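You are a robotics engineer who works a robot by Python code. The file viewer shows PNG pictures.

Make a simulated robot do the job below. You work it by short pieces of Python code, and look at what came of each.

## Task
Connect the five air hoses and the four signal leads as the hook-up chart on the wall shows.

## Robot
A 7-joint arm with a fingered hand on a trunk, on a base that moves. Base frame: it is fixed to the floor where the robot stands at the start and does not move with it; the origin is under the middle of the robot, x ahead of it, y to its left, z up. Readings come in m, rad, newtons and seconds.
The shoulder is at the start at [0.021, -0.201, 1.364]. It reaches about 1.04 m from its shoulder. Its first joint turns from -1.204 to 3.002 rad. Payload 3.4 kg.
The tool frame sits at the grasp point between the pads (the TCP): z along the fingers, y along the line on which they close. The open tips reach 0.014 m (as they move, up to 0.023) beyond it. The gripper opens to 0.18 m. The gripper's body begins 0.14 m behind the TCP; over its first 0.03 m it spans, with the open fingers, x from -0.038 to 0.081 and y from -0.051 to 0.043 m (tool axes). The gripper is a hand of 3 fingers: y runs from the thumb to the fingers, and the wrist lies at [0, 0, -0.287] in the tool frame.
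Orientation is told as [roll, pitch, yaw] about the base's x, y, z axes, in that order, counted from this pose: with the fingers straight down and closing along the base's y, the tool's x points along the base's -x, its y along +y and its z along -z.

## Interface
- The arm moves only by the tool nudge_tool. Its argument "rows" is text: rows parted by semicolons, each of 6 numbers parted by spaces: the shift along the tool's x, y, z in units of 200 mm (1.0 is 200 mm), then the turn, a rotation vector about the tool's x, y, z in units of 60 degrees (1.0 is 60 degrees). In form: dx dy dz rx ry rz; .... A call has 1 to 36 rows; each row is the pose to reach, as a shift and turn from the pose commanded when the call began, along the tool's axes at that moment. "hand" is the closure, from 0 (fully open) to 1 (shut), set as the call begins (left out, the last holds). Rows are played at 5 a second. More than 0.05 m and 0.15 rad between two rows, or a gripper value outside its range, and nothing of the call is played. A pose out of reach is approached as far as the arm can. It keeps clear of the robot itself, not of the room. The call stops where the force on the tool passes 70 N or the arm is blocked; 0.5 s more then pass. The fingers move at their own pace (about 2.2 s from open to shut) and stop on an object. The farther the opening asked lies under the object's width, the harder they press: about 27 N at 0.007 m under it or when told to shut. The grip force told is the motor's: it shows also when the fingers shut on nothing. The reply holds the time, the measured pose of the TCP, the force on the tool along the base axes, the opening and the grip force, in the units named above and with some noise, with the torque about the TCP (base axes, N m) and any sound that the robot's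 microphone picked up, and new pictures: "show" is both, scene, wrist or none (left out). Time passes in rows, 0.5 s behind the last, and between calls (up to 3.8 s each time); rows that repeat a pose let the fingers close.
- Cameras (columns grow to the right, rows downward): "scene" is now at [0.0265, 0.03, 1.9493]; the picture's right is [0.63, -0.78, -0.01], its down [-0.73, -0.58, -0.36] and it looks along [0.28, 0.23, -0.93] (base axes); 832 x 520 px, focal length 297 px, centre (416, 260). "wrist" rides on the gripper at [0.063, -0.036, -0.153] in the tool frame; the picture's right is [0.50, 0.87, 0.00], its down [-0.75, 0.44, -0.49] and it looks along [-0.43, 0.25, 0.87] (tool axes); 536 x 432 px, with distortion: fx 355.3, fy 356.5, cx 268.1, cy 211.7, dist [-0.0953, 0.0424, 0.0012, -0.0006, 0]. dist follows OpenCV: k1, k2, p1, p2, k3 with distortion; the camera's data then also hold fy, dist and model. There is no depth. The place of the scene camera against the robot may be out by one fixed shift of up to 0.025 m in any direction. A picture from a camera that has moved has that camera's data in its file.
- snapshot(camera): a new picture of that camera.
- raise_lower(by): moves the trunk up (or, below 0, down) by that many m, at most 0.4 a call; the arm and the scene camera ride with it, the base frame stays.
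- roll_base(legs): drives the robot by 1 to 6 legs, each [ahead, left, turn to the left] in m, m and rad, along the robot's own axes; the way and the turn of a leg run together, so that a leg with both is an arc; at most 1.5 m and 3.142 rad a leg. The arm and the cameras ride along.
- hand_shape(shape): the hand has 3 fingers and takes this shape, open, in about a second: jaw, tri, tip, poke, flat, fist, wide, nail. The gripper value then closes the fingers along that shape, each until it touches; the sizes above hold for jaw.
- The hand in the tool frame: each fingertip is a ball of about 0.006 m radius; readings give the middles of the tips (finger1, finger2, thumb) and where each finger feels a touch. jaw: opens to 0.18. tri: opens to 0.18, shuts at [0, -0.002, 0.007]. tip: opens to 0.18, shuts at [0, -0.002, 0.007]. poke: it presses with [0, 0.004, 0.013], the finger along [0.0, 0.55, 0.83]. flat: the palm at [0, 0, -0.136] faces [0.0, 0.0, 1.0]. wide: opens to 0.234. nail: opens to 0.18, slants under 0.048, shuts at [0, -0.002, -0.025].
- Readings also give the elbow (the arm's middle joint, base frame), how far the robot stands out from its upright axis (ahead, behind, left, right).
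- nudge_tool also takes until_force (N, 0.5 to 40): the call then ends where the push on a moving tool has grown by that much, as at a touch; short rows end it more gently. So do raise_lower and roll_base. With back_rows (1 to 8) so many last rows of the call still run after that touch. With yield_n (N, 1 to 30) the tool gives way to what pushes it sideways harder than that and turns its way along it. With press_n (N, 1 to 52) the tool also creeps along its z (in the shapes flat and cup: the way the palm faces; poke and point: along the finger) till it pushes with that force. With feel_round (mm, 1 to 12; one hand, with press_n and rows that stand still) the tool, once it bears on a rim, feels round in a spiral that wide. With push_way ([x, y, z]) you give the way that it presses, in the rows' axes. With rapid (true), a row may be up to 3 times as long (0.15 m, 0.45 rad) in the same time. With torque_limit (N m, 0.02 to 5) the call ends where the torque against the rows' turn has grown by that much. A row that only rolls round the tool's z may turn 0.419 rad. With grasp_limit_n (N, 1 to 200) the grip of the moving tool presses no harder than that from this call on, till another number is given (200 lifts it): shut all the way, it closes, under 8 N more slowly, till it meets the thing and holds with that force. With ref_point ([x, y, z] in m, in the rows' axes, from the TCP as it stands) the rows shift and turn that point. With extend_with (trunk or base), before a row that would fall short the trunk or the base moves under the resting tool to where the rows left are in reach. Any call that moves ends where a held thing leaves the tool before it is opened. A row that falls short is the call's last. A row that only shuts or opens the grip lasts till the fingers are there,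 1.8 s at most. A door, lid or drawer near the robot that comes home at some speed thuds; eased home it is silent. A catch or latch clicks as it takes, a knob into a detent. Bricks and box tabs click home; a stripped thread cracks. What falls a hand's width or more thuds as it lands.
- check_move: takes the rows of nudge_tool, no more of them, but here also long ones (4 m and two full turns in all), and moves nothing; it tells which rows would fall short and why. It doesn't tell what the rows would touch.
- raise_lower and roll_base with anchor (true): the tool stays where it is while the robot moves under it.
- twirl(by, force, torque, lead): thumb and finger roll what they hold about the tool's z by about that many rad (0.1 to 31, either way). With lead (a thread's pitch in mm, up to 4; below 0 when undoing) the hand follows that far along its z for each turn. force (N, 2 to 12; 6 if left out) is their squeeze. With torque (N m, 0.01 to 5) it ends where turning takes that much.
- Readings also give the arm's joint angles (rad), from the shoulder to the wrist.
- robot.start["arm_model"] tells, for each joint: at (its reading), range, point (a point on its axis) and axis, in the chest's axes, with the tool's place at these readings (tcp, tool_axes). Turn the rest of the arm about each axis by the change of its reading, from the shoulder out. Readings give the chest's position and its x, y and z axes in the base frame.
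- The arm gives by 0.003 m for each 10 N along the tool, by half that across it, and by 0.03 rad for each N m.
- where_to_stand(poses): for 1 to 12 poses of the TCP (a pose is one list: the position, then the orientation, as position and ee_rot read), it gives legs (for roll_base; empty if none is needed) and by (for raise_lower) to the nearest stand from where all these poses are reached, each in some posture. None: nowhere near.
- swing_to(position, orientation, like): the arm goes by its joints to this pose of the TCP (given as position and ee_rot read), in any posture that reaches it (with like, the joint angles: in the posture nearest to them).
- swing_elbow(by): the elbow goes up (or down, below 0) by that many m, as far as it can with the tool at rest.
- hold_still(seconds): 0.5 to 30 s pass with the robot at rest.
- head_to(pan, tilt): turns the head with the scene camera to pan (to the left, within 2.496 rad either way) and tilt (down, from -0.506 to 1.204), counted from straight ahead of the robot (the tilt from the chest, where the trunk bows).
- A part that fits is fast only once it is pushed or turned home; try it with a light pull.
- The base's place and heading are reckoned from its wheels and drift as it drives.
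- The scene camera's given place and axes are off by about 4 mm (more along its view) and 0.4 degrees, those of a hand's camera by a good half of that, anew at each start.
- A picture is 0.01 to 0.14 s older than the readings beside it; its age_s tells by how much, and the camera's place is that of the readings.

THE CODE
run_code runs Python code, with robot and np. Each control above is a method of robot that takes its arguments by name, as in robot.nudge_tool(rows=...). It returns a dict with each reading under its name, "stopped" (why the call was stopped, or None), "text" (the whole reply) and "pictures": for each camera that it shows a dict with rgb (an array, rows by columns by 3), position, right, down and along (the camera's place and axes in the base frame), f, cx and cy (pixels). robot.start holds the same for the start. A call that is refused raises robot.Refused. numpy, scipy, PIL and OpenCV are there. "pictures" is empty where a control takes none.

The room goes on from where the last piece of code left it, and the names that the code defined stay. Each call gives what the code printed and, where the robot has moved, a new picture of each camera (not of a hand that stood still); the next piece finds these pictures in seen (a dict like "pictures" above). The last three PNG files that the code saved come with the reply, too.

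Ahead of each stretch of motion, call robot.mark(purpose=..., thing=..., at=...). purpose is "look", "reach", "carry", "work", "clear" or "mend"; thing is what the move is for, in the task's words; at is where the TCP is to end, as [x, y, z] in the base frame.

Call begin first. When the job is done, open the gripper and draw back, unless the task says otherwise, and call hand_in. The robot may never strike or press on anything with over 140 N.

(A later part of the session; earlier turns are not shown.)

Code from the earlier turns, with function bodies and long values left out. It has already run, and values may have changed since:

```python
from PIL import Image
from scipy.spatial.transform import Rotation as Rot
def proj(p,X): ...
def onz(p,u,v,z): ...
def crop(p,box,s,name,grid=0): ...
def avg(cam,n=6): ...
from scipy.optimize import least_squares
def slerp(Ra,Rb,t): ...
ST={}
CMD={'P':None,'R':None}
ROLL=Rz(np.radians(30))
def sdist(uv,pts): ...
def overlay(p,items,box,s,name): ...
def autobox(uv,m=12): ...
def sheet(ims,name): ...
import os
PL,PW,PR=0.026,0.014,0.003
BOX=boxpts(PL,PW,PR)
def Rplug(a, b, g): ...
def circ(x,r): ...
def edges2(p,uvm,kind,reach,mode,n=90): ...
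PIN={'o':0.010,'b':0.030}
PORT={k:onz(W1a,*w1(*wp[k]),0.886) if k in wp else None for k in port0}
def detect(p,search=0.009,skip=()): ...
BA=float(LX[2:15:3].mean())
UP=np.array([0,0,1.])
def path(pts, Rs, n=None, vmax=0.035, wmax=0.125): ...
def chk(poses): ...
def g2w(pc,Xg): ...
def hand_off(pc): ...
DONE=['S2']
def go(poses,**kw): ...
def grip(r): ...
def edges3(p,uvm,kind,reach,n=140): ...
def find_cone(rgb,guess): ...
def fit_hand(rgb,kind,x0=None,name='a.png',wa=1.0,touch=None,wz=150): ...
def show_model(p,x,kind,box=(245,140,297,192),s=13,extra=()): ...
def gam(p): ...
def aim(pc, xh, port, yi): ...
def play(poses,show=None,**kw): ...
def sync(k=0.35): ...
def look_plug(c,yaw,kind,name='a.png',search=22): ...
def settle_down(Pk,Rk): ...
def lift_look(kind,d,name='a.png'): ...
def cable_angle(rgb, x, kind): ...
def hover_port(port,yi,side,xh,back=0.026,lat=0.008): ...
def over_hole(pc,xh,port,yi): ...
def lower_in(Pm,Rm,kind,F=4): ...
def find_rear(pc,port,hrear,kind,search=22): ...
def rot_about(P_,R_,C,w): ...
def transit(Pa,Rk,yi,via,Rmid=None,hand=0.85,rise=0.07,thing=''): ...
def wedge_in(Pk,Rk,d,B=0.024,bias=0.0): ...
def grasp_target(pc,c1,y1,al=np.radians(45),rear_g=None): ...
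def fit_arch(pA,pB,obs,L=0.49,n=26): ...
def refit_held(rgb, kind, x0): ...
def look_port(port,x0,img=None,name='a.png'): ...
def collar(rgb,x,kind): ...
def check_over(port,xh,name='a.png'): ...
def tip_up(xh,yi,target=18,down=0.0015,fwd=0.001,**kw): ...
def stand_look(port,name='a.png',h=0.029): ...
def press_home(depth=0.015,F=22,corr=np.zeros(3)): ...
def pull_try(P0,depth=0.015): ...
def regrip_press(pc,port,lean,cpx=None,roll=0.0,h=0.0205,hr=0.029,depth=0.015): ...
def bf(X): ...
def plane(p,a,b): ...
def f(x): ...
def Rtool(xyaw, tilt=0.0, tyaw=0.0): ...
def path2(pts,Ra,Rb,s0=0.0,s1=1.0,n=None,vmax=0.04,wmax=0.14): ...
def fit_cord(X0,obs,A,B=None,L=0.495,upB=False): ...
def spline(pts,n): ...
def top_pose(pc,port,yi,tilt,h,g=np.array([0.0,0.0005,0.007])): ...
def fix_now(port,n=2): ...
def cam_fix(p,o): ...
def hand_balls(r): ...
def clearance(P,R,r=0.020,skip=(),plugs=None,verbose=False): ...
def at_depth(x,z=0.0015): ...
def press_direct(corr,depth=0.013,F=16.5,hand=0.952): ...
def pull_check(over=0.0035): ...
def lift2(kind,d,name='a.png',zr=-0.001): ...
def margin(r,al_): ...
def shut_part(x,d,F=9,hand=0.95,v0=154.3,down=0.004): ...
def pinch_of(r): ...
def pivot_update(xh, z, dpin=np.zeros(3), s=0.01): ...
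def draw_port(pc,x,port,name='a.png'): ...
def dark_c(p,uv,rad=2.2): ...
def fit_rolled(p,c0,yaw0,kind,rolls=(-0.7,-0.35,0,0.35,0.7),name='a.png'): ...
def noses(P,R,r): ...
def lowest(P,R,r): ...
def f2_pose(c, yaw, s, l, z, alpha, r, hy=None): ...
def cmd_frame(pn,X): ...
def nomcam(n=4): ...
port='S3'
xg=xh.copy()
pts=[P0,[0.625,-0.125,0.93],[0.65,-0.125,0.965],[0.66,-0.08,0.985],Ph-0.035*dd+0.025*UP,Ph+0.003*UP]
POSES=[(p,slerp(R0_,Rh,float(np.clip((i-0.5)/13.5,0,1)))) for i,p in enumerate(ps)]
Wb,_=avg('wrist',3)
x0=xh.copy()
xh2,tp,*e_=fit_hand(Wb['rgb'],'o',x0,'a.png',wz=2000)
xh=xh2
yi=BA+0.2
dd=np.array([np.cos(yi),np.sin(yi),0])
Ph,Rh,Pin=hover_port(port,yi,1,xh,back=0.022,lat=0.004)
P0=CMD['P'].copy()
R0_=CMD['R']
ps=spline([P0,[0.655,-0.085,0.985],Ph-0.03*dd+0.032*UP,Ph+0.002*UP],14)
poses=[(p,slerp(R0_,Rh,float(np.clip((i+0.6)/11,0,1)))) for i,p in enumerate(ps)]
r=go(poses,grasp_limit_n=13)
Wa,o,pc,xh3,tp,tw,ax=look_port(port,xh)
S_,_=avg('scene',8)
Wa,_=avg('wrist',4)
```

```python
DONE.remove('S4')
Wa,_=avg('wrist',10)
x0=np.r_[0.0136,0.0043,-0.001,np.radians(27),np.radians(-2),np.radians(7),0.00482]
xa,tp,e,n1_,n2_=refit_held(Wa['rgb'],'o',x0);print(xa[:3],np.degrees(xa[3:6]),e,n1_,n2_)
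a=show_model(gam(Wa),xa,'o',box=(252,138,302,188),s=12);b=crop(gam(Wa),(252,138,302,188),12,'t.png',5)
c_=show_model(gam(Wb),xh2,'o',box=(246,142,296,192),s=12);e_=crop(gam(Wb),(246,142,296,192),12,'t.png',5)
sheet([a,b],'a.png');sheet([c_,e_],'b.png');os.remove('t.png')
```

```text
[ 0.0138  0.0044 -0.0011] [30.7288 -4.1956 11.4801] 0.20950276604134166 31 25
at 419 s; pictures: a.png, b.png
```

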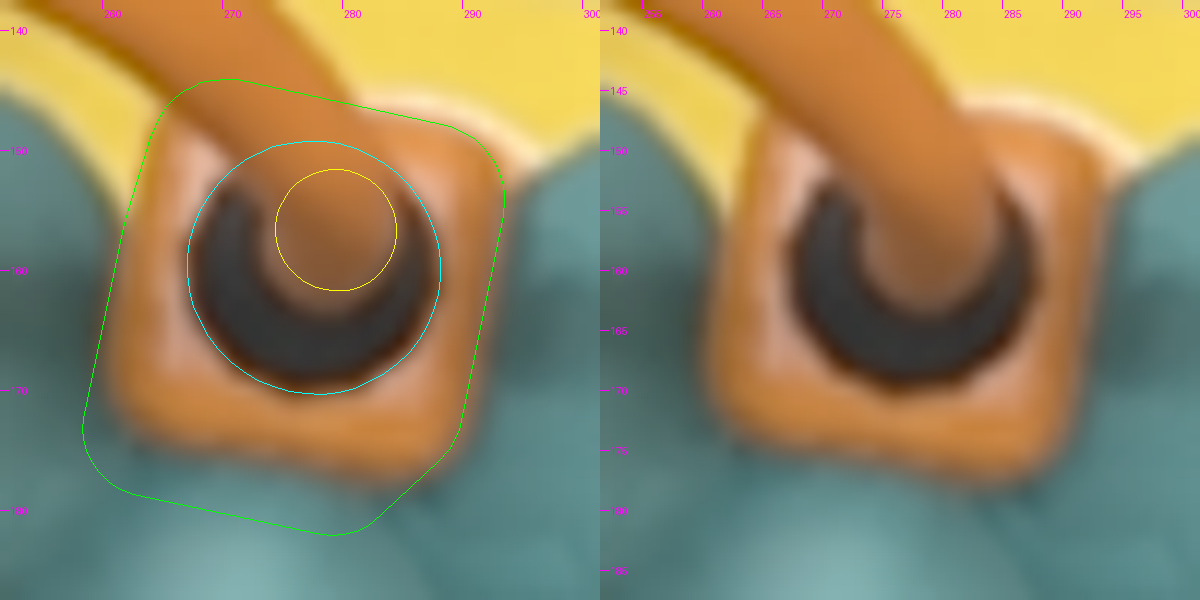

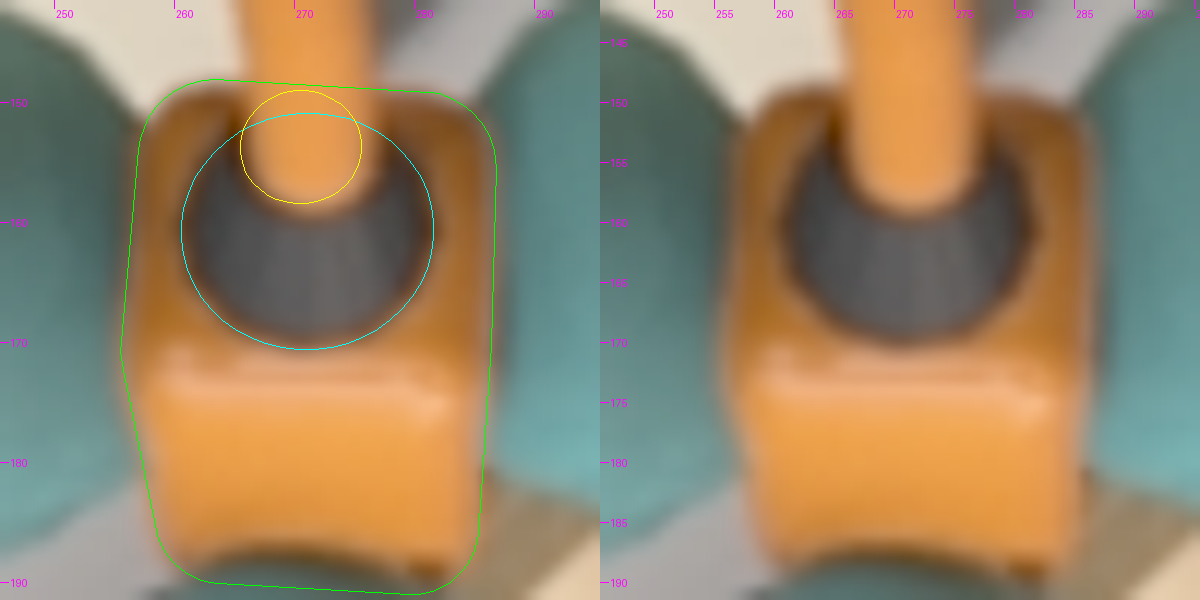

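```python
xh=xa.copy();xh[3]=np.radians(27.5);xh[4]=np.radians(-2.5);xh[5]=np.radians(9)
o=detect(Wa,skip=DONE+['S3']);pc,xx,ee=cam_fix(Wa,o);print(list(o),xx,ee)
Pm,Rm=aim(pc,xh,port,yi);print(Pm-CMD['P'],clearance(Pm-0.010*UP,Rm,0.004))
robot.mark(purpose='carry',thing='orange signal lead plug to S3',at=Pm.tolist())
r=go(path([CMD['P'],Pm+0.014*UP,Pm+0.004*UP],[CMD['R'],Rm],n=5));grip(r)
err,z,o,pc=check_over(port,xh)
crop(gam(pc),(0,0,536,432),2,'b.png',20)
```

```text
['S1', 'JAM'] [ 0.0007 -0.0007 -0.0012 -0.0038 -0.0016  0.0065] 0.08019246018588433
[ 0.0167  0.0032 -0.0129] (0.0057, 'f2 thimble / block')
grip [0.0, 1.5, 0.1] 0.0111 8.7 tips [[0.9, 12.1, 5.5], [-1.2, -0.3, 2.9], [5.0, -8.3, 7.4]] touch [[1.8, 8.8, 6.0], [2.5, 1.2, 6.7], [5.0, -4.9, 6.2]] None None
over hole: err [-0.001   0.0023  0.006 ] collar shift px [ 0.1  -0.38] ports ['S1'] 0.01
at 422 s; pictures: scene, wrist, a.png, b.png
```

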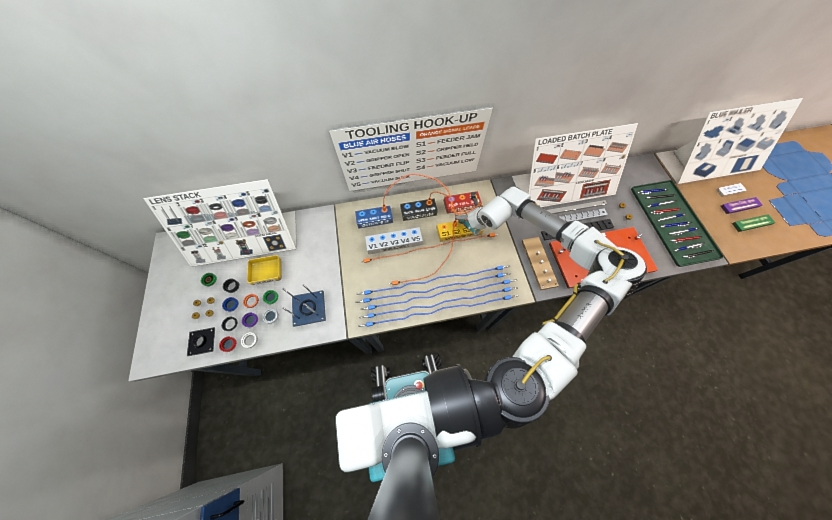

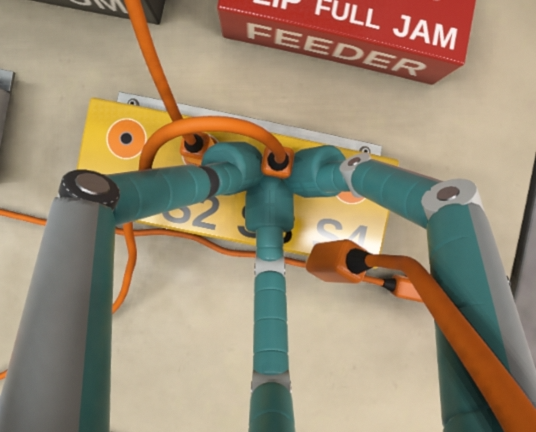

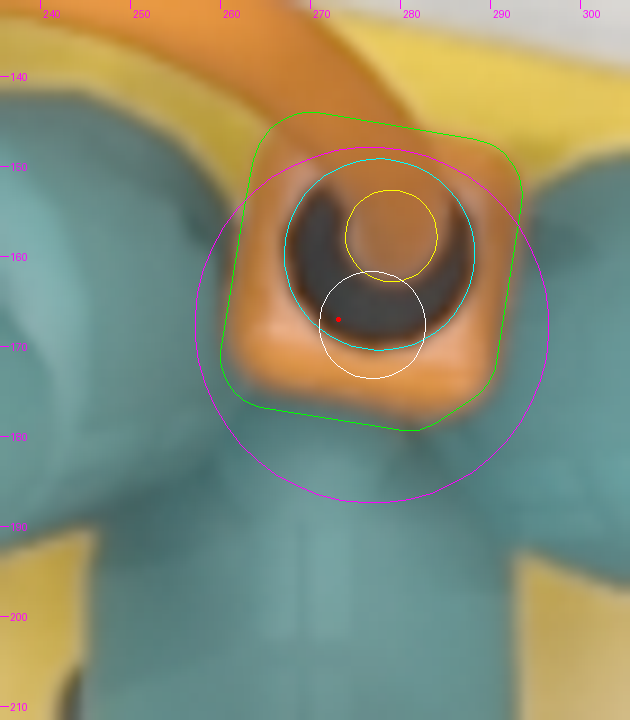

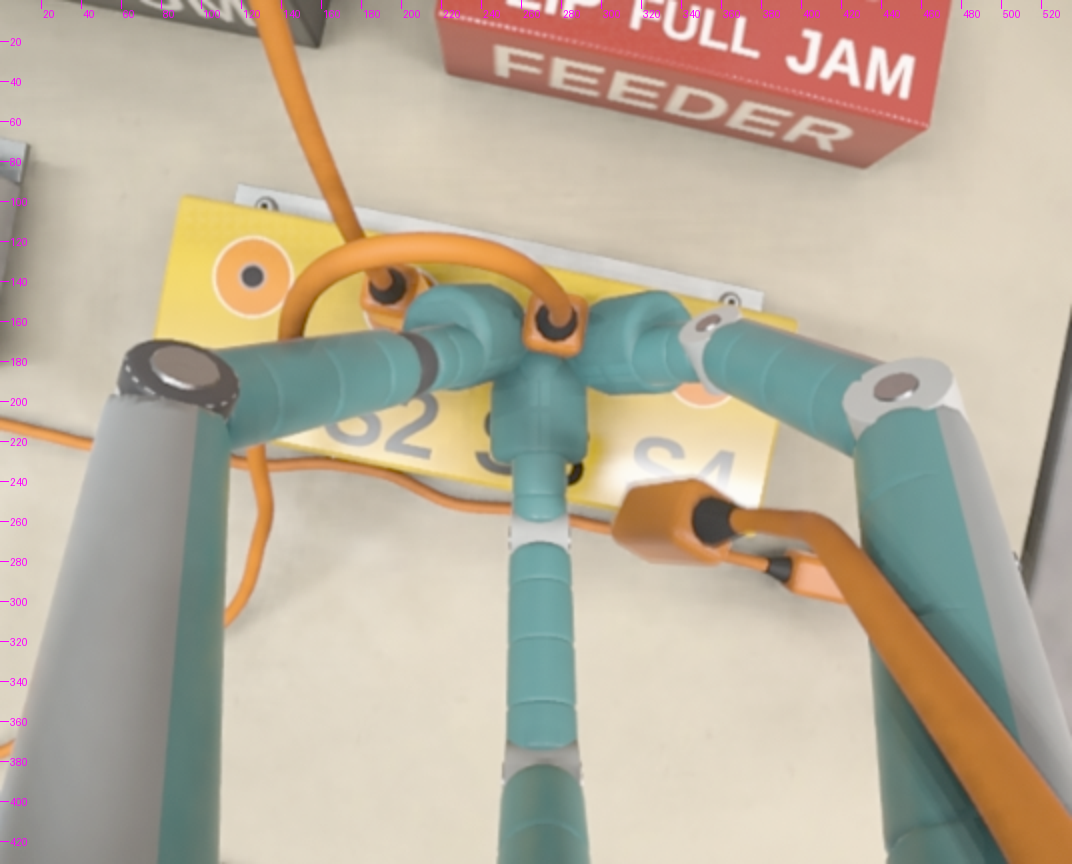

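```python
Pm2=Pm-np.r_[err[:2],0]*0.8-(err[2]-0.004)*UP
robot.mark(purpose='work',thing='push the orange plug into S3',at=(Pm2-0.01*UP).tolist())
pin0=pinch_of(ST['r'])
r,dep=lower_in(Pm2,Rm,'o',2.5)
pc,o=fix_now(port,3);z=collar(pc['rgb'],xh,'o');print(z,list(o));xa=pivot_update(xh,z,0.6*(pinch_of(r)-pin0));draw_port(pc,xa,port);print('rear',g2w(pc,xa[:3])-PORT[port],'margin',margin(r,xa[3]))
```

```text
depth 0.004 lat [0.0012 0.0006]
grip [0.0, 1.4, -1.2] 0.0107 10.3 tips [[0.9, 12.1, 5.5], [-1.2, -0.3, 2.9], [5.0, -8.7, 5.6]] touch [[2.5, 9.4, 5.9], [1.6, 2.3, 8.0], [4.5, -5.5, 6.4]] stopped in row 7: the force on the tool changed by as much as was asked; the commanded pose now lies on the row's line, as far along as the tool got None
[ 0.5485 -0.9114] ['S1']
[ 0.0142  0.0046 -0.0009] [31.3 -4.5  9. ] tip [-0.002  -0.0003 -0.0053]
rear [ 0.0007 -0.0009  0.0306] margin 0.7
at 424 s; pictures: scene, wrist, a.png
```

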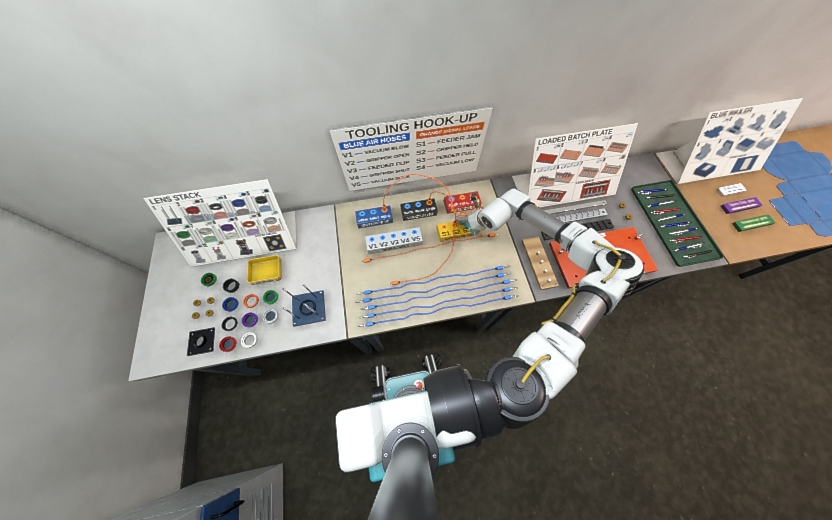

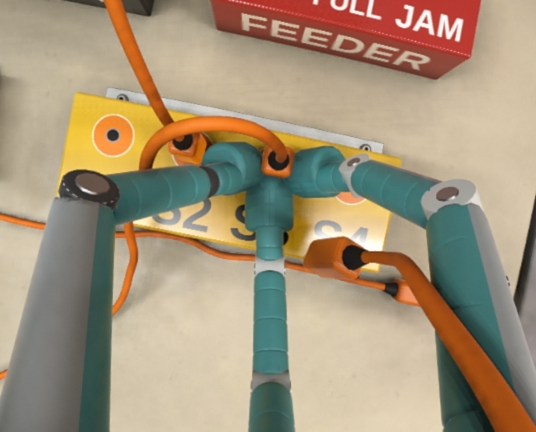

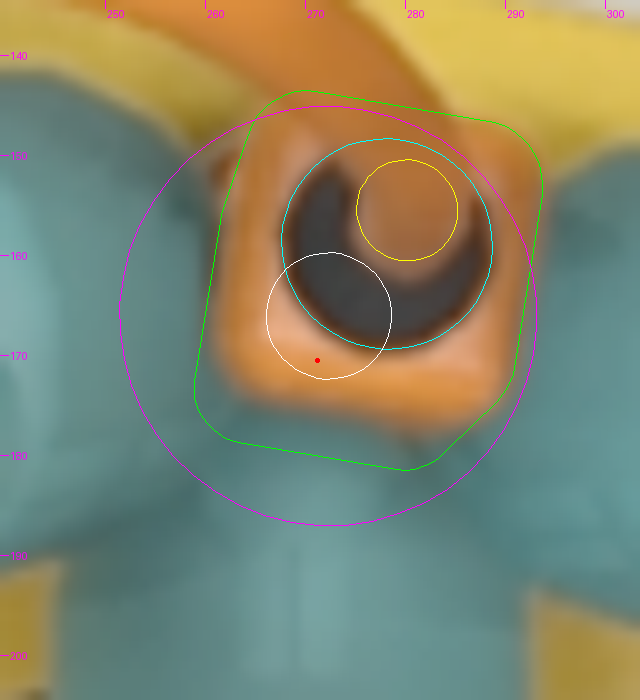

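```python
robot.mark(purpose='work',thing='press the orange plug home in S3',at=list(ST['P']-0.004*UP))
r,Pp=press_direct(np.array([-0.0005,0.0006,0]),depth=0.013,F=16.5,hand=0.975)
print(r['text'].split('\n')[-2:])
pc,o=fix_now(port,3);z=collar(pc['rgb'],xh,'o');print(z,list(o));xb=pivot_update(xh,z,0.6*(pinch_of(r)-pin0));draw_port(pc,xb,port);print('rear',g2w(pc,xb[:3])-PORT[port])
```

```text
grip [0.2, 0.1, -0.3] 0.0065 14.9 tips [[-2.7, 8.0, 6.5], [3.6, -0.3, 2.4], [4.4, -6.0, 5.1]] touch [] stopped in row 4: the held thing left the tool; the commanded pose is now the measured one None
sunk [-0.6  1.6 -9.9]
['head pan, tilt: [-0.199, 1.15]', 'stopped in row 4: the held thing left the tool; the commanded pose is now the measured one']
[2.8558 4.5676] ['S1']
[ 0.012   0.0057 -0.002 ] [ 23.  -12.9   9. ] tip [-0.0017  0.0043 -0.0122]
rear [-0.0024 -0.0028  0.023 ]
at 427 s; pictures: scene, wrist, a.png
```

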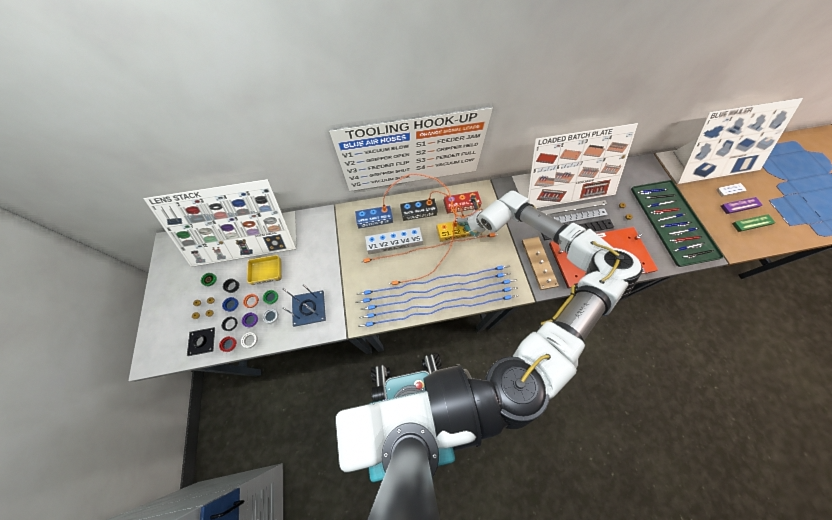

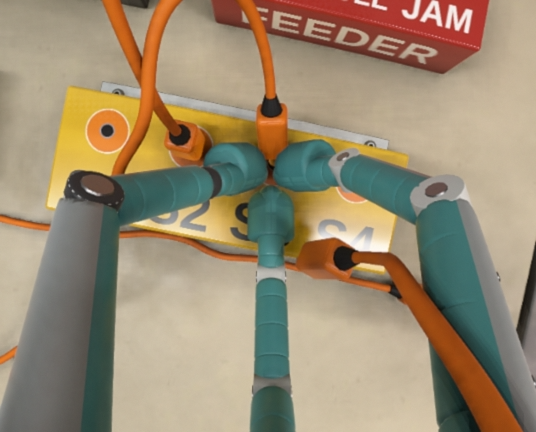

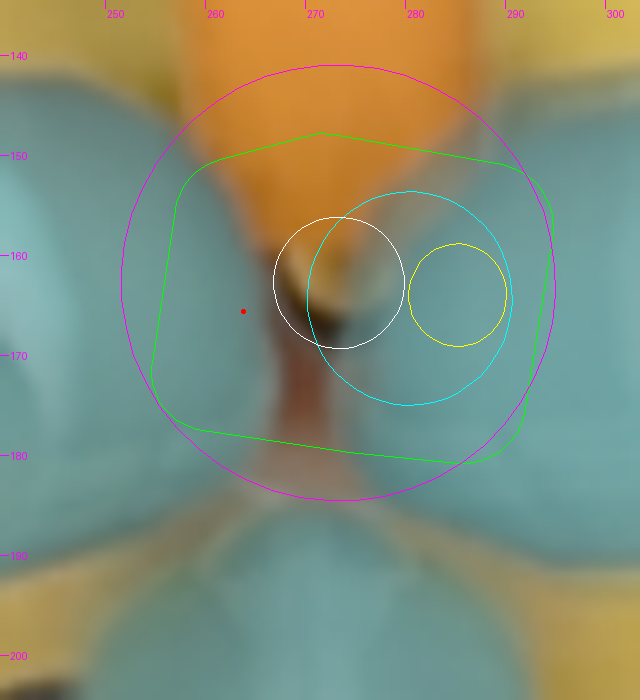

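```python
S_,_=avg('scene',8);crop(gam(S_),(370,160,540,300),7.5,'a.png',10)
Wa,rr=avg('wrist',6);crop(gam(Wa),(100,0,400,260),4,'b.png',10);grip(rr)
o=detect(Wa,skip=DONE+['S3']);pc,xx,ee=cam_fix(Wa,o);print(list(o),hand_off(pc)[0]-PORT['S3'])
crop(gam(Wa),(235,85,310,195),9,'c.png',5)
```

```text
Traceback (most recent call last):
  File "code192", line 3, in <module>
    Wa,rr=avg('wrist',6);crop(gam(Wa),(100,0,400,260),4,'b.png',10);grip(rr)
                                                                    ~~~~^^^^
  File "code47", line 7, in grip
    def grip(r): print('grip',r['force'],r['width'],r['gripper_force'],'tips',(np.array(r['fingertips'])@ROLL.T*1000).round(1).tolist(),'touch',[None if t is None else (ROLL@t*1000).round(1).tolist() for t in r.get('touch',[])],r['stopped'],r.get('heard'))
                              ~^^^^^^^^^
KeyError: 'force'
at 427 s; pictures: a.png, b.png
```

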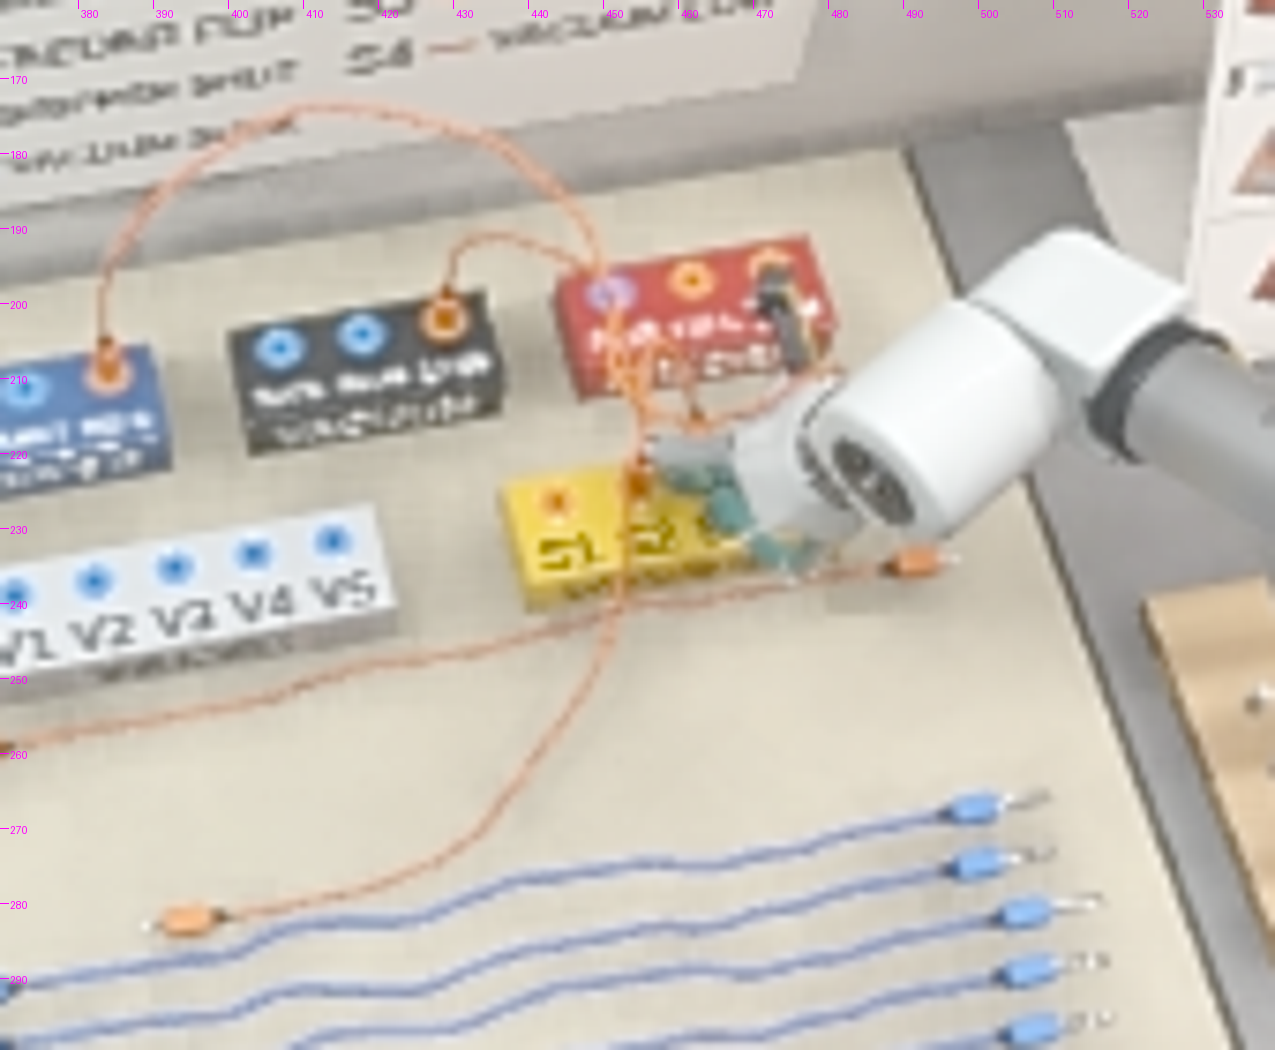

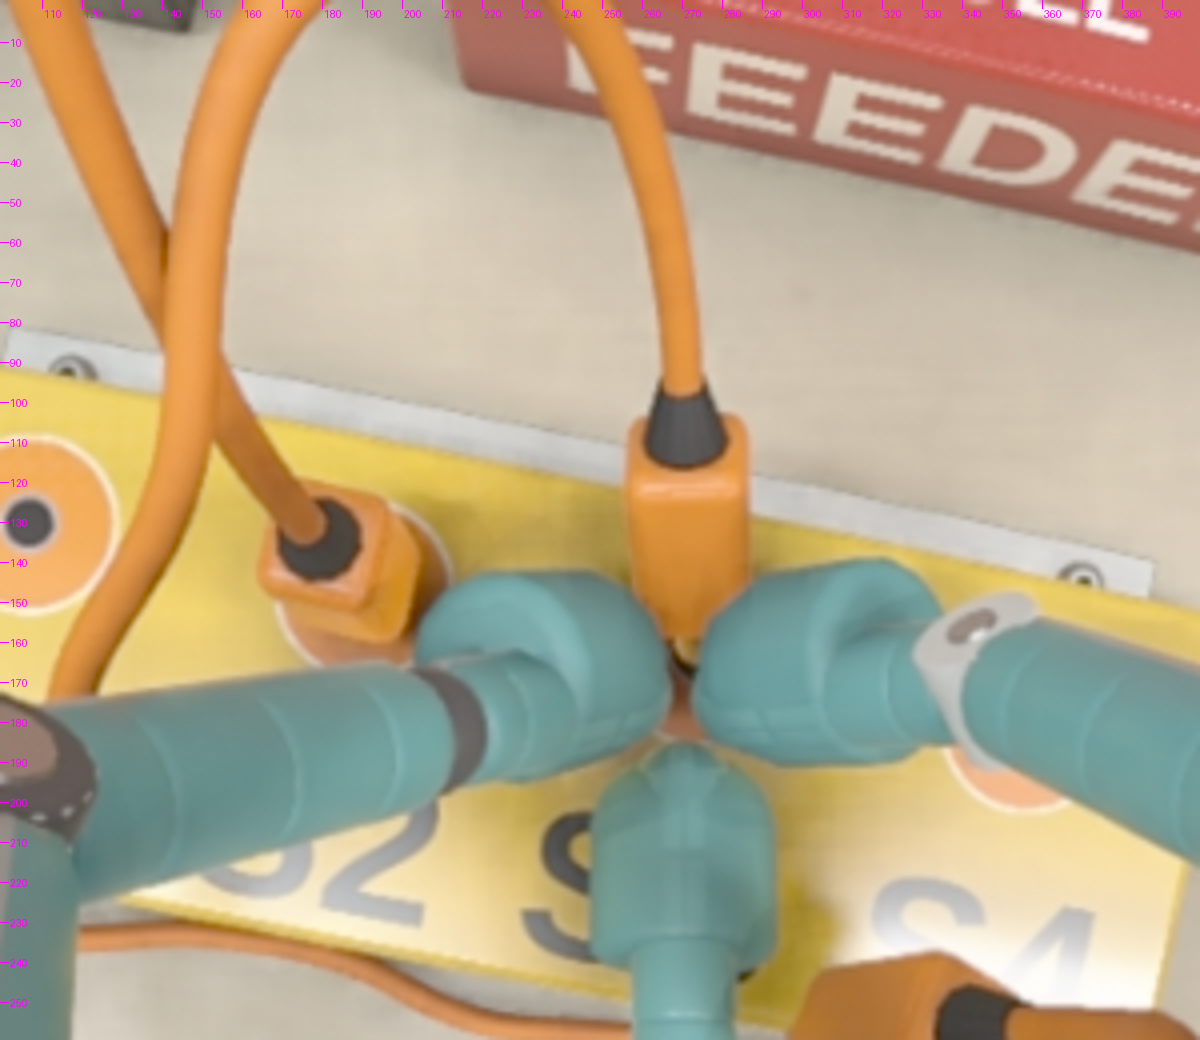

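```python
o=detect(Wa,skip=DONE+['S3']);print(o)
def ring_fit(p,X,rad=0.0113,arc=None):
    pass
pc,xx,ee=cam_fix(Wa,o);Pv,Gv=hand_off(pc);print(Pv-PORT['S3'],CMD['P']-PORT['S3'])
print(proj(pc,np.array([PORT[k] for k in ('S1','S2','S3','S4')])))
def fit_free(p,X0,Rp0,kind,name='a.png',tipprior=None,box=None,sc=9):
    # rear centre X0, plug axes Rp0 (pin, lateral, normal) in the base frame
    B=BOX+[PL/2,0,0];Rm_=lambda x:Rp0@Rot.from_rotvec(x[3:]).as_matrix()
    mb=lambda x:proj(p,x[:3]+B@Rm_(x).T);mc=lambda x:proj(p,x[:3]+np.r_[circ(0,0.00482),circ(-0.008,0.003)]@Rm_(x).T)
    x=np.r_[X0,0,0,0]
    for reach in (6,4,2.5,1.5):
        E,H=edges3(p,mb(x),kind,reach);C=edges2(p,mc(x),kind,reach,'cone',50)
        def f(x):
            h=sdist(mb(x),H) if len(H) else np.zeros(0);t=[] if tipprior is None else (x[:3]+Rm_(x)[:,0]*(PL+PIN[kind])-tipprior[0])/tipprior[1]
            return np.r_[sdist(mb(x),E),np.where(h>0,h,0.08*h),sdist(mc(x),C),x[3:]*2,t]
        x=least_squares(f,x,loss='soft_l1' if reach>3 else 'cauchy',f_scale=0.5,x_scale=[1e-3]*3+[.03]*3).x
    tip=x[:3]+Rm_(x)[:,0]*(PL+PIN[kind])
    if name: overlay(p,[('hull',mb(x),(0,255,0)),('hull',mc(x),(0,255,255)),('pts',E,(255,0,255)),('pts',H,(90,90,255)),('pts',C,(255,255,0)),('pts',proj(p,tip),(255,255,255))],box or autobox(mb(x),20),sc,name)
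    return x[:3],Rm_(x),tip
dd=np.array([np.cos(yi),np.sin(yi),0]);t_=np.radians(52)
axp=-(np.sin(t_)*dd+np.cos(t_)*UP);lat=np.cross(UP,-dd);Rp0=np.stack([axp,lat,np.cross(axp,lat)],1)
Xr,Rp,tip=fit_free(pc,PORT['S3']-0.0355*axp,Rp0,'o',tipprior=(PORT['S3']-0.0*UP,0.0015))
print('rear',Xr-PORT['S3'],'tip',tip-PORT['S3'],'lean',np.degrees(np.arccos(-Rp[2,0])),'lean dir',np.arctan2(-Rp[1,0],-Rp[0,0]),'roll',np.degrees(np.arcsin(Rp[2,1])))
print('lowest',(Xr+(BOX+[PL/2,0,0])@Rp.T)[:,2].min()-0.8917)
```

```text
{'S1': array([106.8233, 130.2211])}
[-0.0132 -0.0007  0.0154] [-0.0125 -0.0004  0.0153]
[[106.832  130.223 ]
 [189.8312 146.1797]
 [273.3817 162.7629]
 [355.0965 179.5515]]
rear [0.0254 0.0106 0.0144] tip [-0.0053 -0.0016 -0.    ] lean 66.44383770483478 lean dir 0.38013875274302555 roll -6.328228936670843
lowest -0.0019015717032939694
at 427 s; pictures: a.png
```

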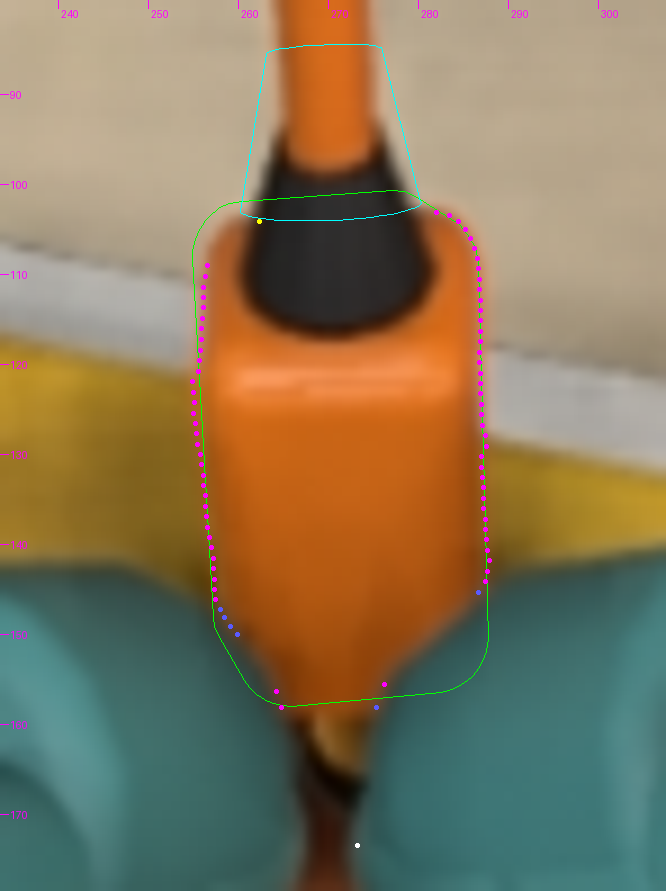

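```python
ims=[]
for t_ in np.radians([36,42]):
    axp=-(np.sin(t_)*dd+np.cos(t_)*UP);Rp0=np.stack([axp,lat,np.cross(axp,lat)],1)
    X0=onz(pc,270.6,109.5,0.8917+0.036*np.cos(t_)-0.001)
    Xr,Rp,tip=fit_free(pc,X0,Rp0,'o',tipprior=(PORT['S3']-0.002*UP,0.003),box=(245,85,297,175));ims.append(Image.open('a.png').copy())
    print('rear',Xr-PORT['S3'],'tip',tip-PORT['S3'],'lean',np.degrees(np.arccos(-Rp[2,0])),'lean dir',np.arctan2(-Rp[1,0],-Rp[0,0]),'roll',np.degrees(np.arcsin(Rp[2,1])))
    print('lowest',(Xr+(BOX+[PL/2,0,0])@Rp.T)[:,2].min()-0.8917)
sheet(ims,'a.png')
B,N=hand_balls(0.00825);X=Pv+B[:,:3]@Gv.T
Y=(X-Xr)@Rp;dist=np.linalg.norm(np.maximum(0,np.maximum([0,-.007,-.007]-Y,Y-[PL,.007,.007])),axis=1)-B[:,3];i=np.argsort(dist)[:4];print([(N[k],round(dist[k],4),Y[k]) for k in i])
```

```text
rear [0.0191 0.0089 0.0257] tip [-0.0007 -0.0008 -0.0028] lean 37.86913945119099 lean dir 0.45718495677855575 roll 7.494954776677471
lowest 0.0016078508774128863
rear [0.0192 0.0089 0.0257] tip [-0.0007 -0.0008 -0.0028] lean 37.8612573517933 lean dir 0.4571871266757556 roll 7.4908455339246105
lowest 0.0015943196309663454
[('f1 thimble', np.float64(-0.0012), array([0.024 , 0.0092, 0.0167])), ('f1 nose', np.float64(-0.0004), array([0.0281, 0.0053, 0.0122])), ('th nose', np.float64(0.0007), array([ 0.0273, -0.0089,  0.0133])), ('th thimble', np.float64(0.001), array([ 0.0228, -0.0116,  0.0183]))]
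at 427 s; pictures: a.png
```

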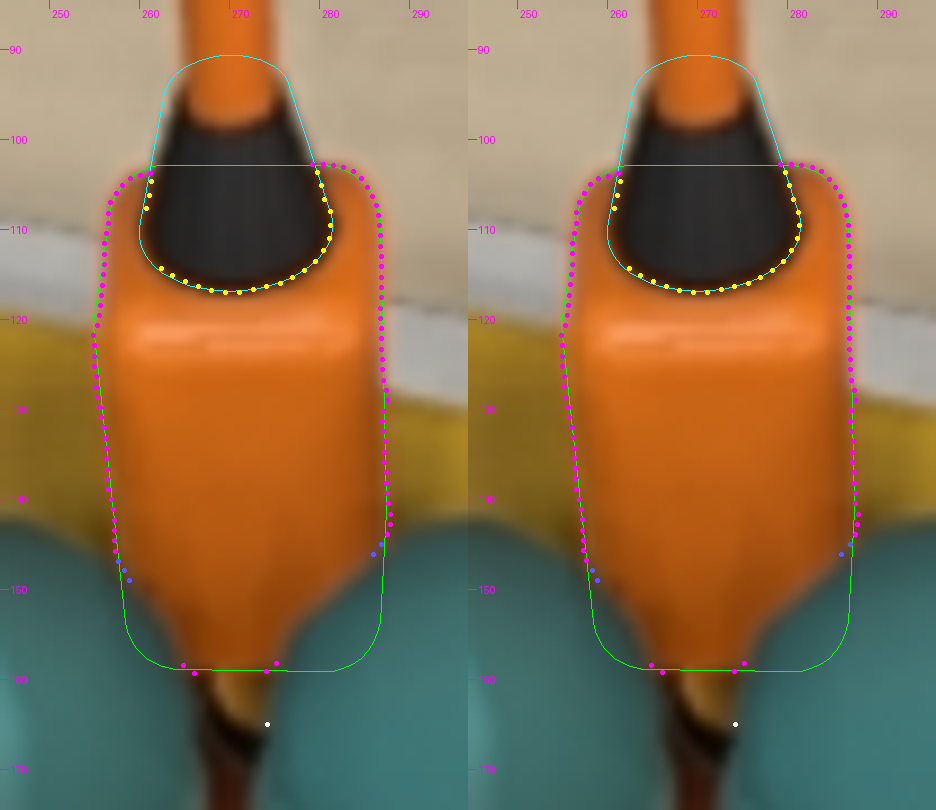

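```python
robot.mark(purpose='mend',thing='orange plug leaning in S3',at=(CMD['P']+0.004*UP).tolist())
r=play([(CMD['P']+0.002*UP,CMD['R']),(CMD['P']+0.004*UP,CMD['R'])],hand=0.865);grip(r)
Wa,_=avg('wrist',4);o=detect(Wa,skip=DONE+['S3']);pc,xx,ee=cam_fix(Wa,o);print(list(o))
crop(gam(Wa),(100,0,400,260),4,'b.png',10)
Xr2,Rp2,tip=fit_free(pc,Xr,Rp,'o',tipprior=(PORT['S3']-0.002*UP,0.003),box=(245,85,297,185))
print('rear',Xr2-PORT['S3'],'tip',tip-PORT['S3'],'lean',np.degrees(np.arccos(-Rp2[2,0])),'lean dir',np.arctan2(-Rp2[1,0],-Rp2[0,0]),'roll',np.degrees(np.arcsin(Rp2[2,1])))
```

```text
grip [0.7, 0.0, 1.0] 0.0258 0.1 tips [[9.3, 16.3, 7.3], [-18.3, 1.0, 6.8], [9.6, -15.9, 6.6]] touch [None, [-17.8, -4.0, 13.5], None] None None
['S1']
rear [0.0182 0.0086 0.0286] tip [-0.0018 -0.0019  0.0006] lean 38.75418270278146 lean dir 0.4847543201368576 roll 3.5236587336266845
at 429 s; pictures: scene, wrist, b.png, a.png
```

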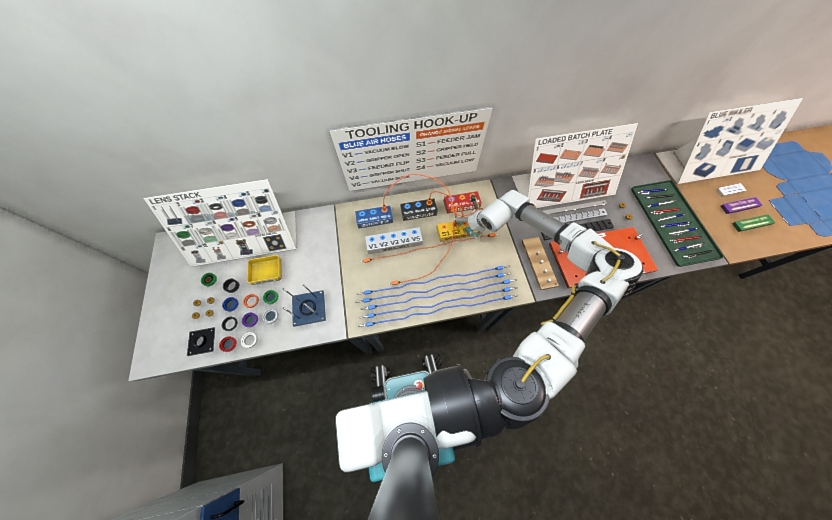

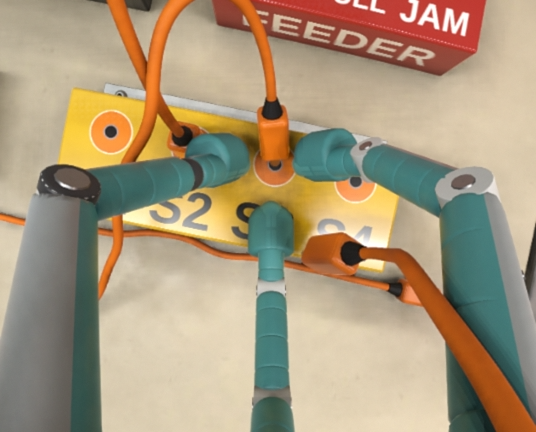

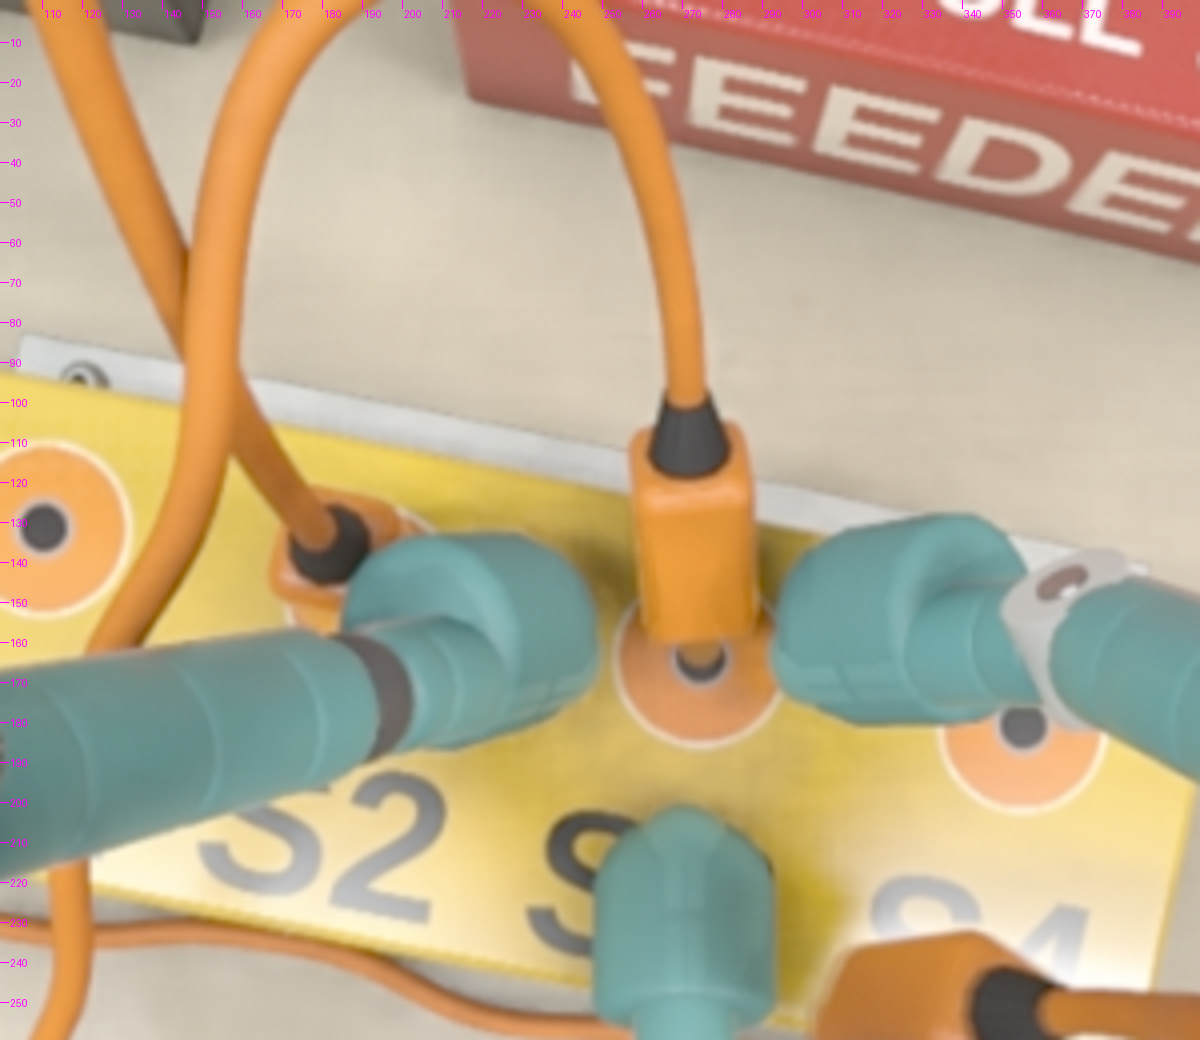

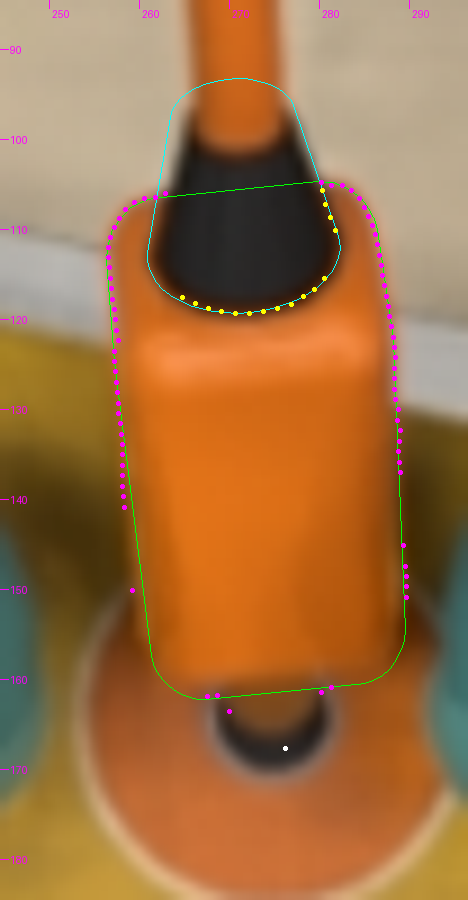

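```python
def dark_ctr(p,uv,rad=6):
    a=p['rgb'].astype(float).max(2);u0,v0=uv
    for _ in range(4):
        yy,xx=np.mgrid[int(v0)-rad-2:int(v0)+rad+4,int(u0)-rad-2:int(u0)+rad+4];m=(np.hypot(xx-u0,yy-v0)<rad+1)*np.clip(110-a[yy,xx],0,60)
        u0,v0=(m*xx).sum()/m.sum(),(m*yy).sum()/m.sum()
    return np.array([u0,v0])
o['S4']=dark_ctr(Wa,(355,181));pc,xx,ee=cam_fix(Wa,o);print(o,xx,ee,proj(pc,PORT['S3']))
Xr2,Rp2,tip=fit_free(pc,Xr,Rp,'o',name=None,tipprior=(PORT['S3']-0.0025*UP,0.0012))
print('rear',Xr2-PORT['S3'],'tip',tip-PORT['S3'],'lean',np.degrees(np.arccos(-Rp2[2,0])),'lean dir',np.arctan2(-Rp2[1,0],-Rp2[0,0]),'roll',np.degrees(np.arcsin(Rp2[2,1])))
def grip_on(pc,Xr,Rp,alpha,rear_g):
    # commanded pose that has the plug (rear Xr, axes Rp with y to the picture's right) at alpha and rear_g in the hand
    Pv,Gv=hand_off(pc);Gc=CMD['R']@ROLL.T
    G=Rp@Rplug(alpha,0,0).T
    return Xr-G@rear_g+(CMD['P']-Pv),(Gc@Gv.T)@G@ROLL
Gc=CMD['R']@ROLL.T;print(Gc.T@Rp2)
Rq=Rp2 if (Gc.T@Rp2)[1,1]>0 else Rp2@np.diag([1,-1,-1])
Pg,Rg=grip_on(pc,Xr2,Rq,np.radians(29),np.array([0.0049,0.0012,-0.0018]))
print(Pg-PORT['S3'],Rg[:,2],np.degrees(Rot.from_matrix(Rg@CMD['R'].T).magnitude()))
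poses=path2([CMD['P'],CMD['P']+0.009*UP,Pg+0.005*UP,Pg+0.002*UP],CMD['R'],Rg,0,0.9,n=9)
def plug_gap(P,R,r,Xr,Rp):
    B,N=hand_balls(r);X=P+B[:,:3]@(R@ROLL.T).T;Y=(X-Xr)@Rp
    dist=np.linalg.norm(np.maximum(0,np.maximum([0,-.007,-.007]-Y,Y-[PL,.007,.007])),axis=1)-B[:,3];i=np.argmin(dist);return N[i],round(float(dist[i]),4)
for P,R in poses: print(clearance(P,R,0.0185),plug_gap(P,R,0.0185,Xr2,Rp2))
print(chk(poses))
```

```text
{'S1': array([110.4622, 131.4511]), 'S4': array([355.2809, 180.8013])} [-0.      0.0009 -0.0009  0.0006  0.0001  0.0023] 0.05694751762882788 [[274.6688 164.0029]]
rear [0.0185 0.0091 0.0273] tip [-0.0014 -0.0014 -0.0008] lean 38.59632679185918 lean dir 0.49007390553466923 roll 3.6178120014739448
[[-0.9092  0.0964 -0.4051]
 [ 0.0794  0.9951  0.0585]
 [ 0.4088  0.021  -0.9124]]
[0.0139 0.0077 0.0276] [-0.1252 -0.1202 -0.9848] 37.26629894858384
(-0.0008, 'th thimble / S2') ('f1 nose', 0.0015)
(-0.0005, 'th thimble / S2') ('f1 nose', 0.0016)
(-0.001, 'th thimble / S2 collar') ('f1 thimble', 0.0008)
(-0.0019, 'th thimble / S2 collar') ('f1 thimble', -0.0002)
(-0.0014, 'th thimble / S2') ('f1 thimble', -0.0001)
(-0.0006, 'th thimble / S2') ('f1 thimble', 0.0006)
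(0.0008, 'th thimble / S2') ('f1 thimble', 0.0012)
(0.0017, 'th thimble / S2') ('f1 thimble', 0.0014)
(0.0019, 'th thimble / S2') ('f1 thimble', 0.0013)
every row is in reach
at 429 s; pictures: scene, wrist
```

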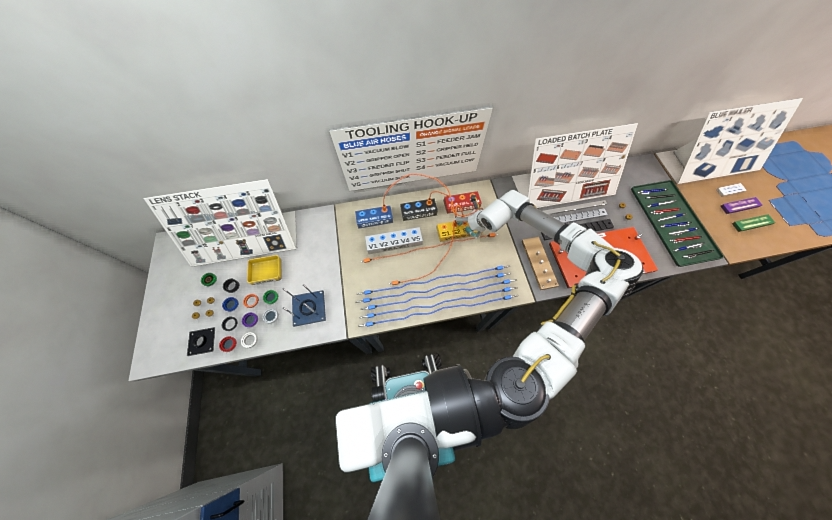

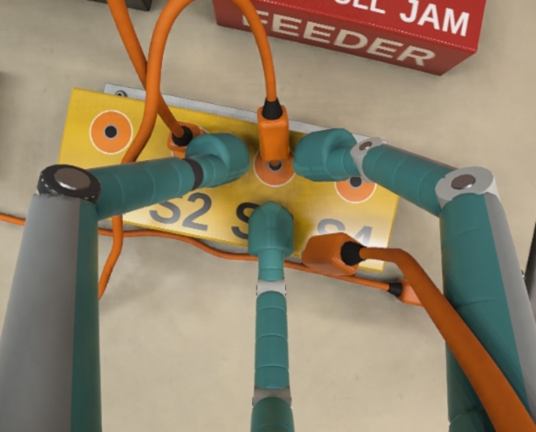

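```python
robot.mark(purpose='mend',thing='orange plug leaning in S3',at=Pg.tolist())
r=play(poses,until_force=4);grip(r)
Wa,_=avg('wrist',4);o=detect(Wa,skip=DONE+['S3']);pc,xx,ee=cam_fix(Wa,o);print(list(o),ee)
crop(gam(Wa),(0,0,536,432),2,'b.png',20)
x,tp,e,a_,b_=fit_hand(Wa['rgb'],'o',np.r_[0.0052,0.0012,0.0,np.radians(29),0,0,0.0048],'a.png');print(x[:3],np.degrees(x[3:6]),e,a_,b_,g2w(pc,tp)-PORT['S3'],g2w(pc,x[:3])-PORT['S3'])
```

```text
grip [-0.2, 0.4, 0.3] 0.0258 0.1 tips [[9.3, 16.3, 7.3], [-18.7, -0.3, 7.2], [9.6, -15.9, 6.6]] touch [] None None
['S1', 'S4'] 0.059963492162012244
[-0.0122  0.0056  0.044 ] [ 38.7294 -15.2147   0.6997] 0.3206072983815318 84 0 [-0.0288 -0.0102 -0.036 ] [-0.0019 -0.0072 -0.0122]
at 434 s; pictures: scene, wrist, b.png, a.png
```

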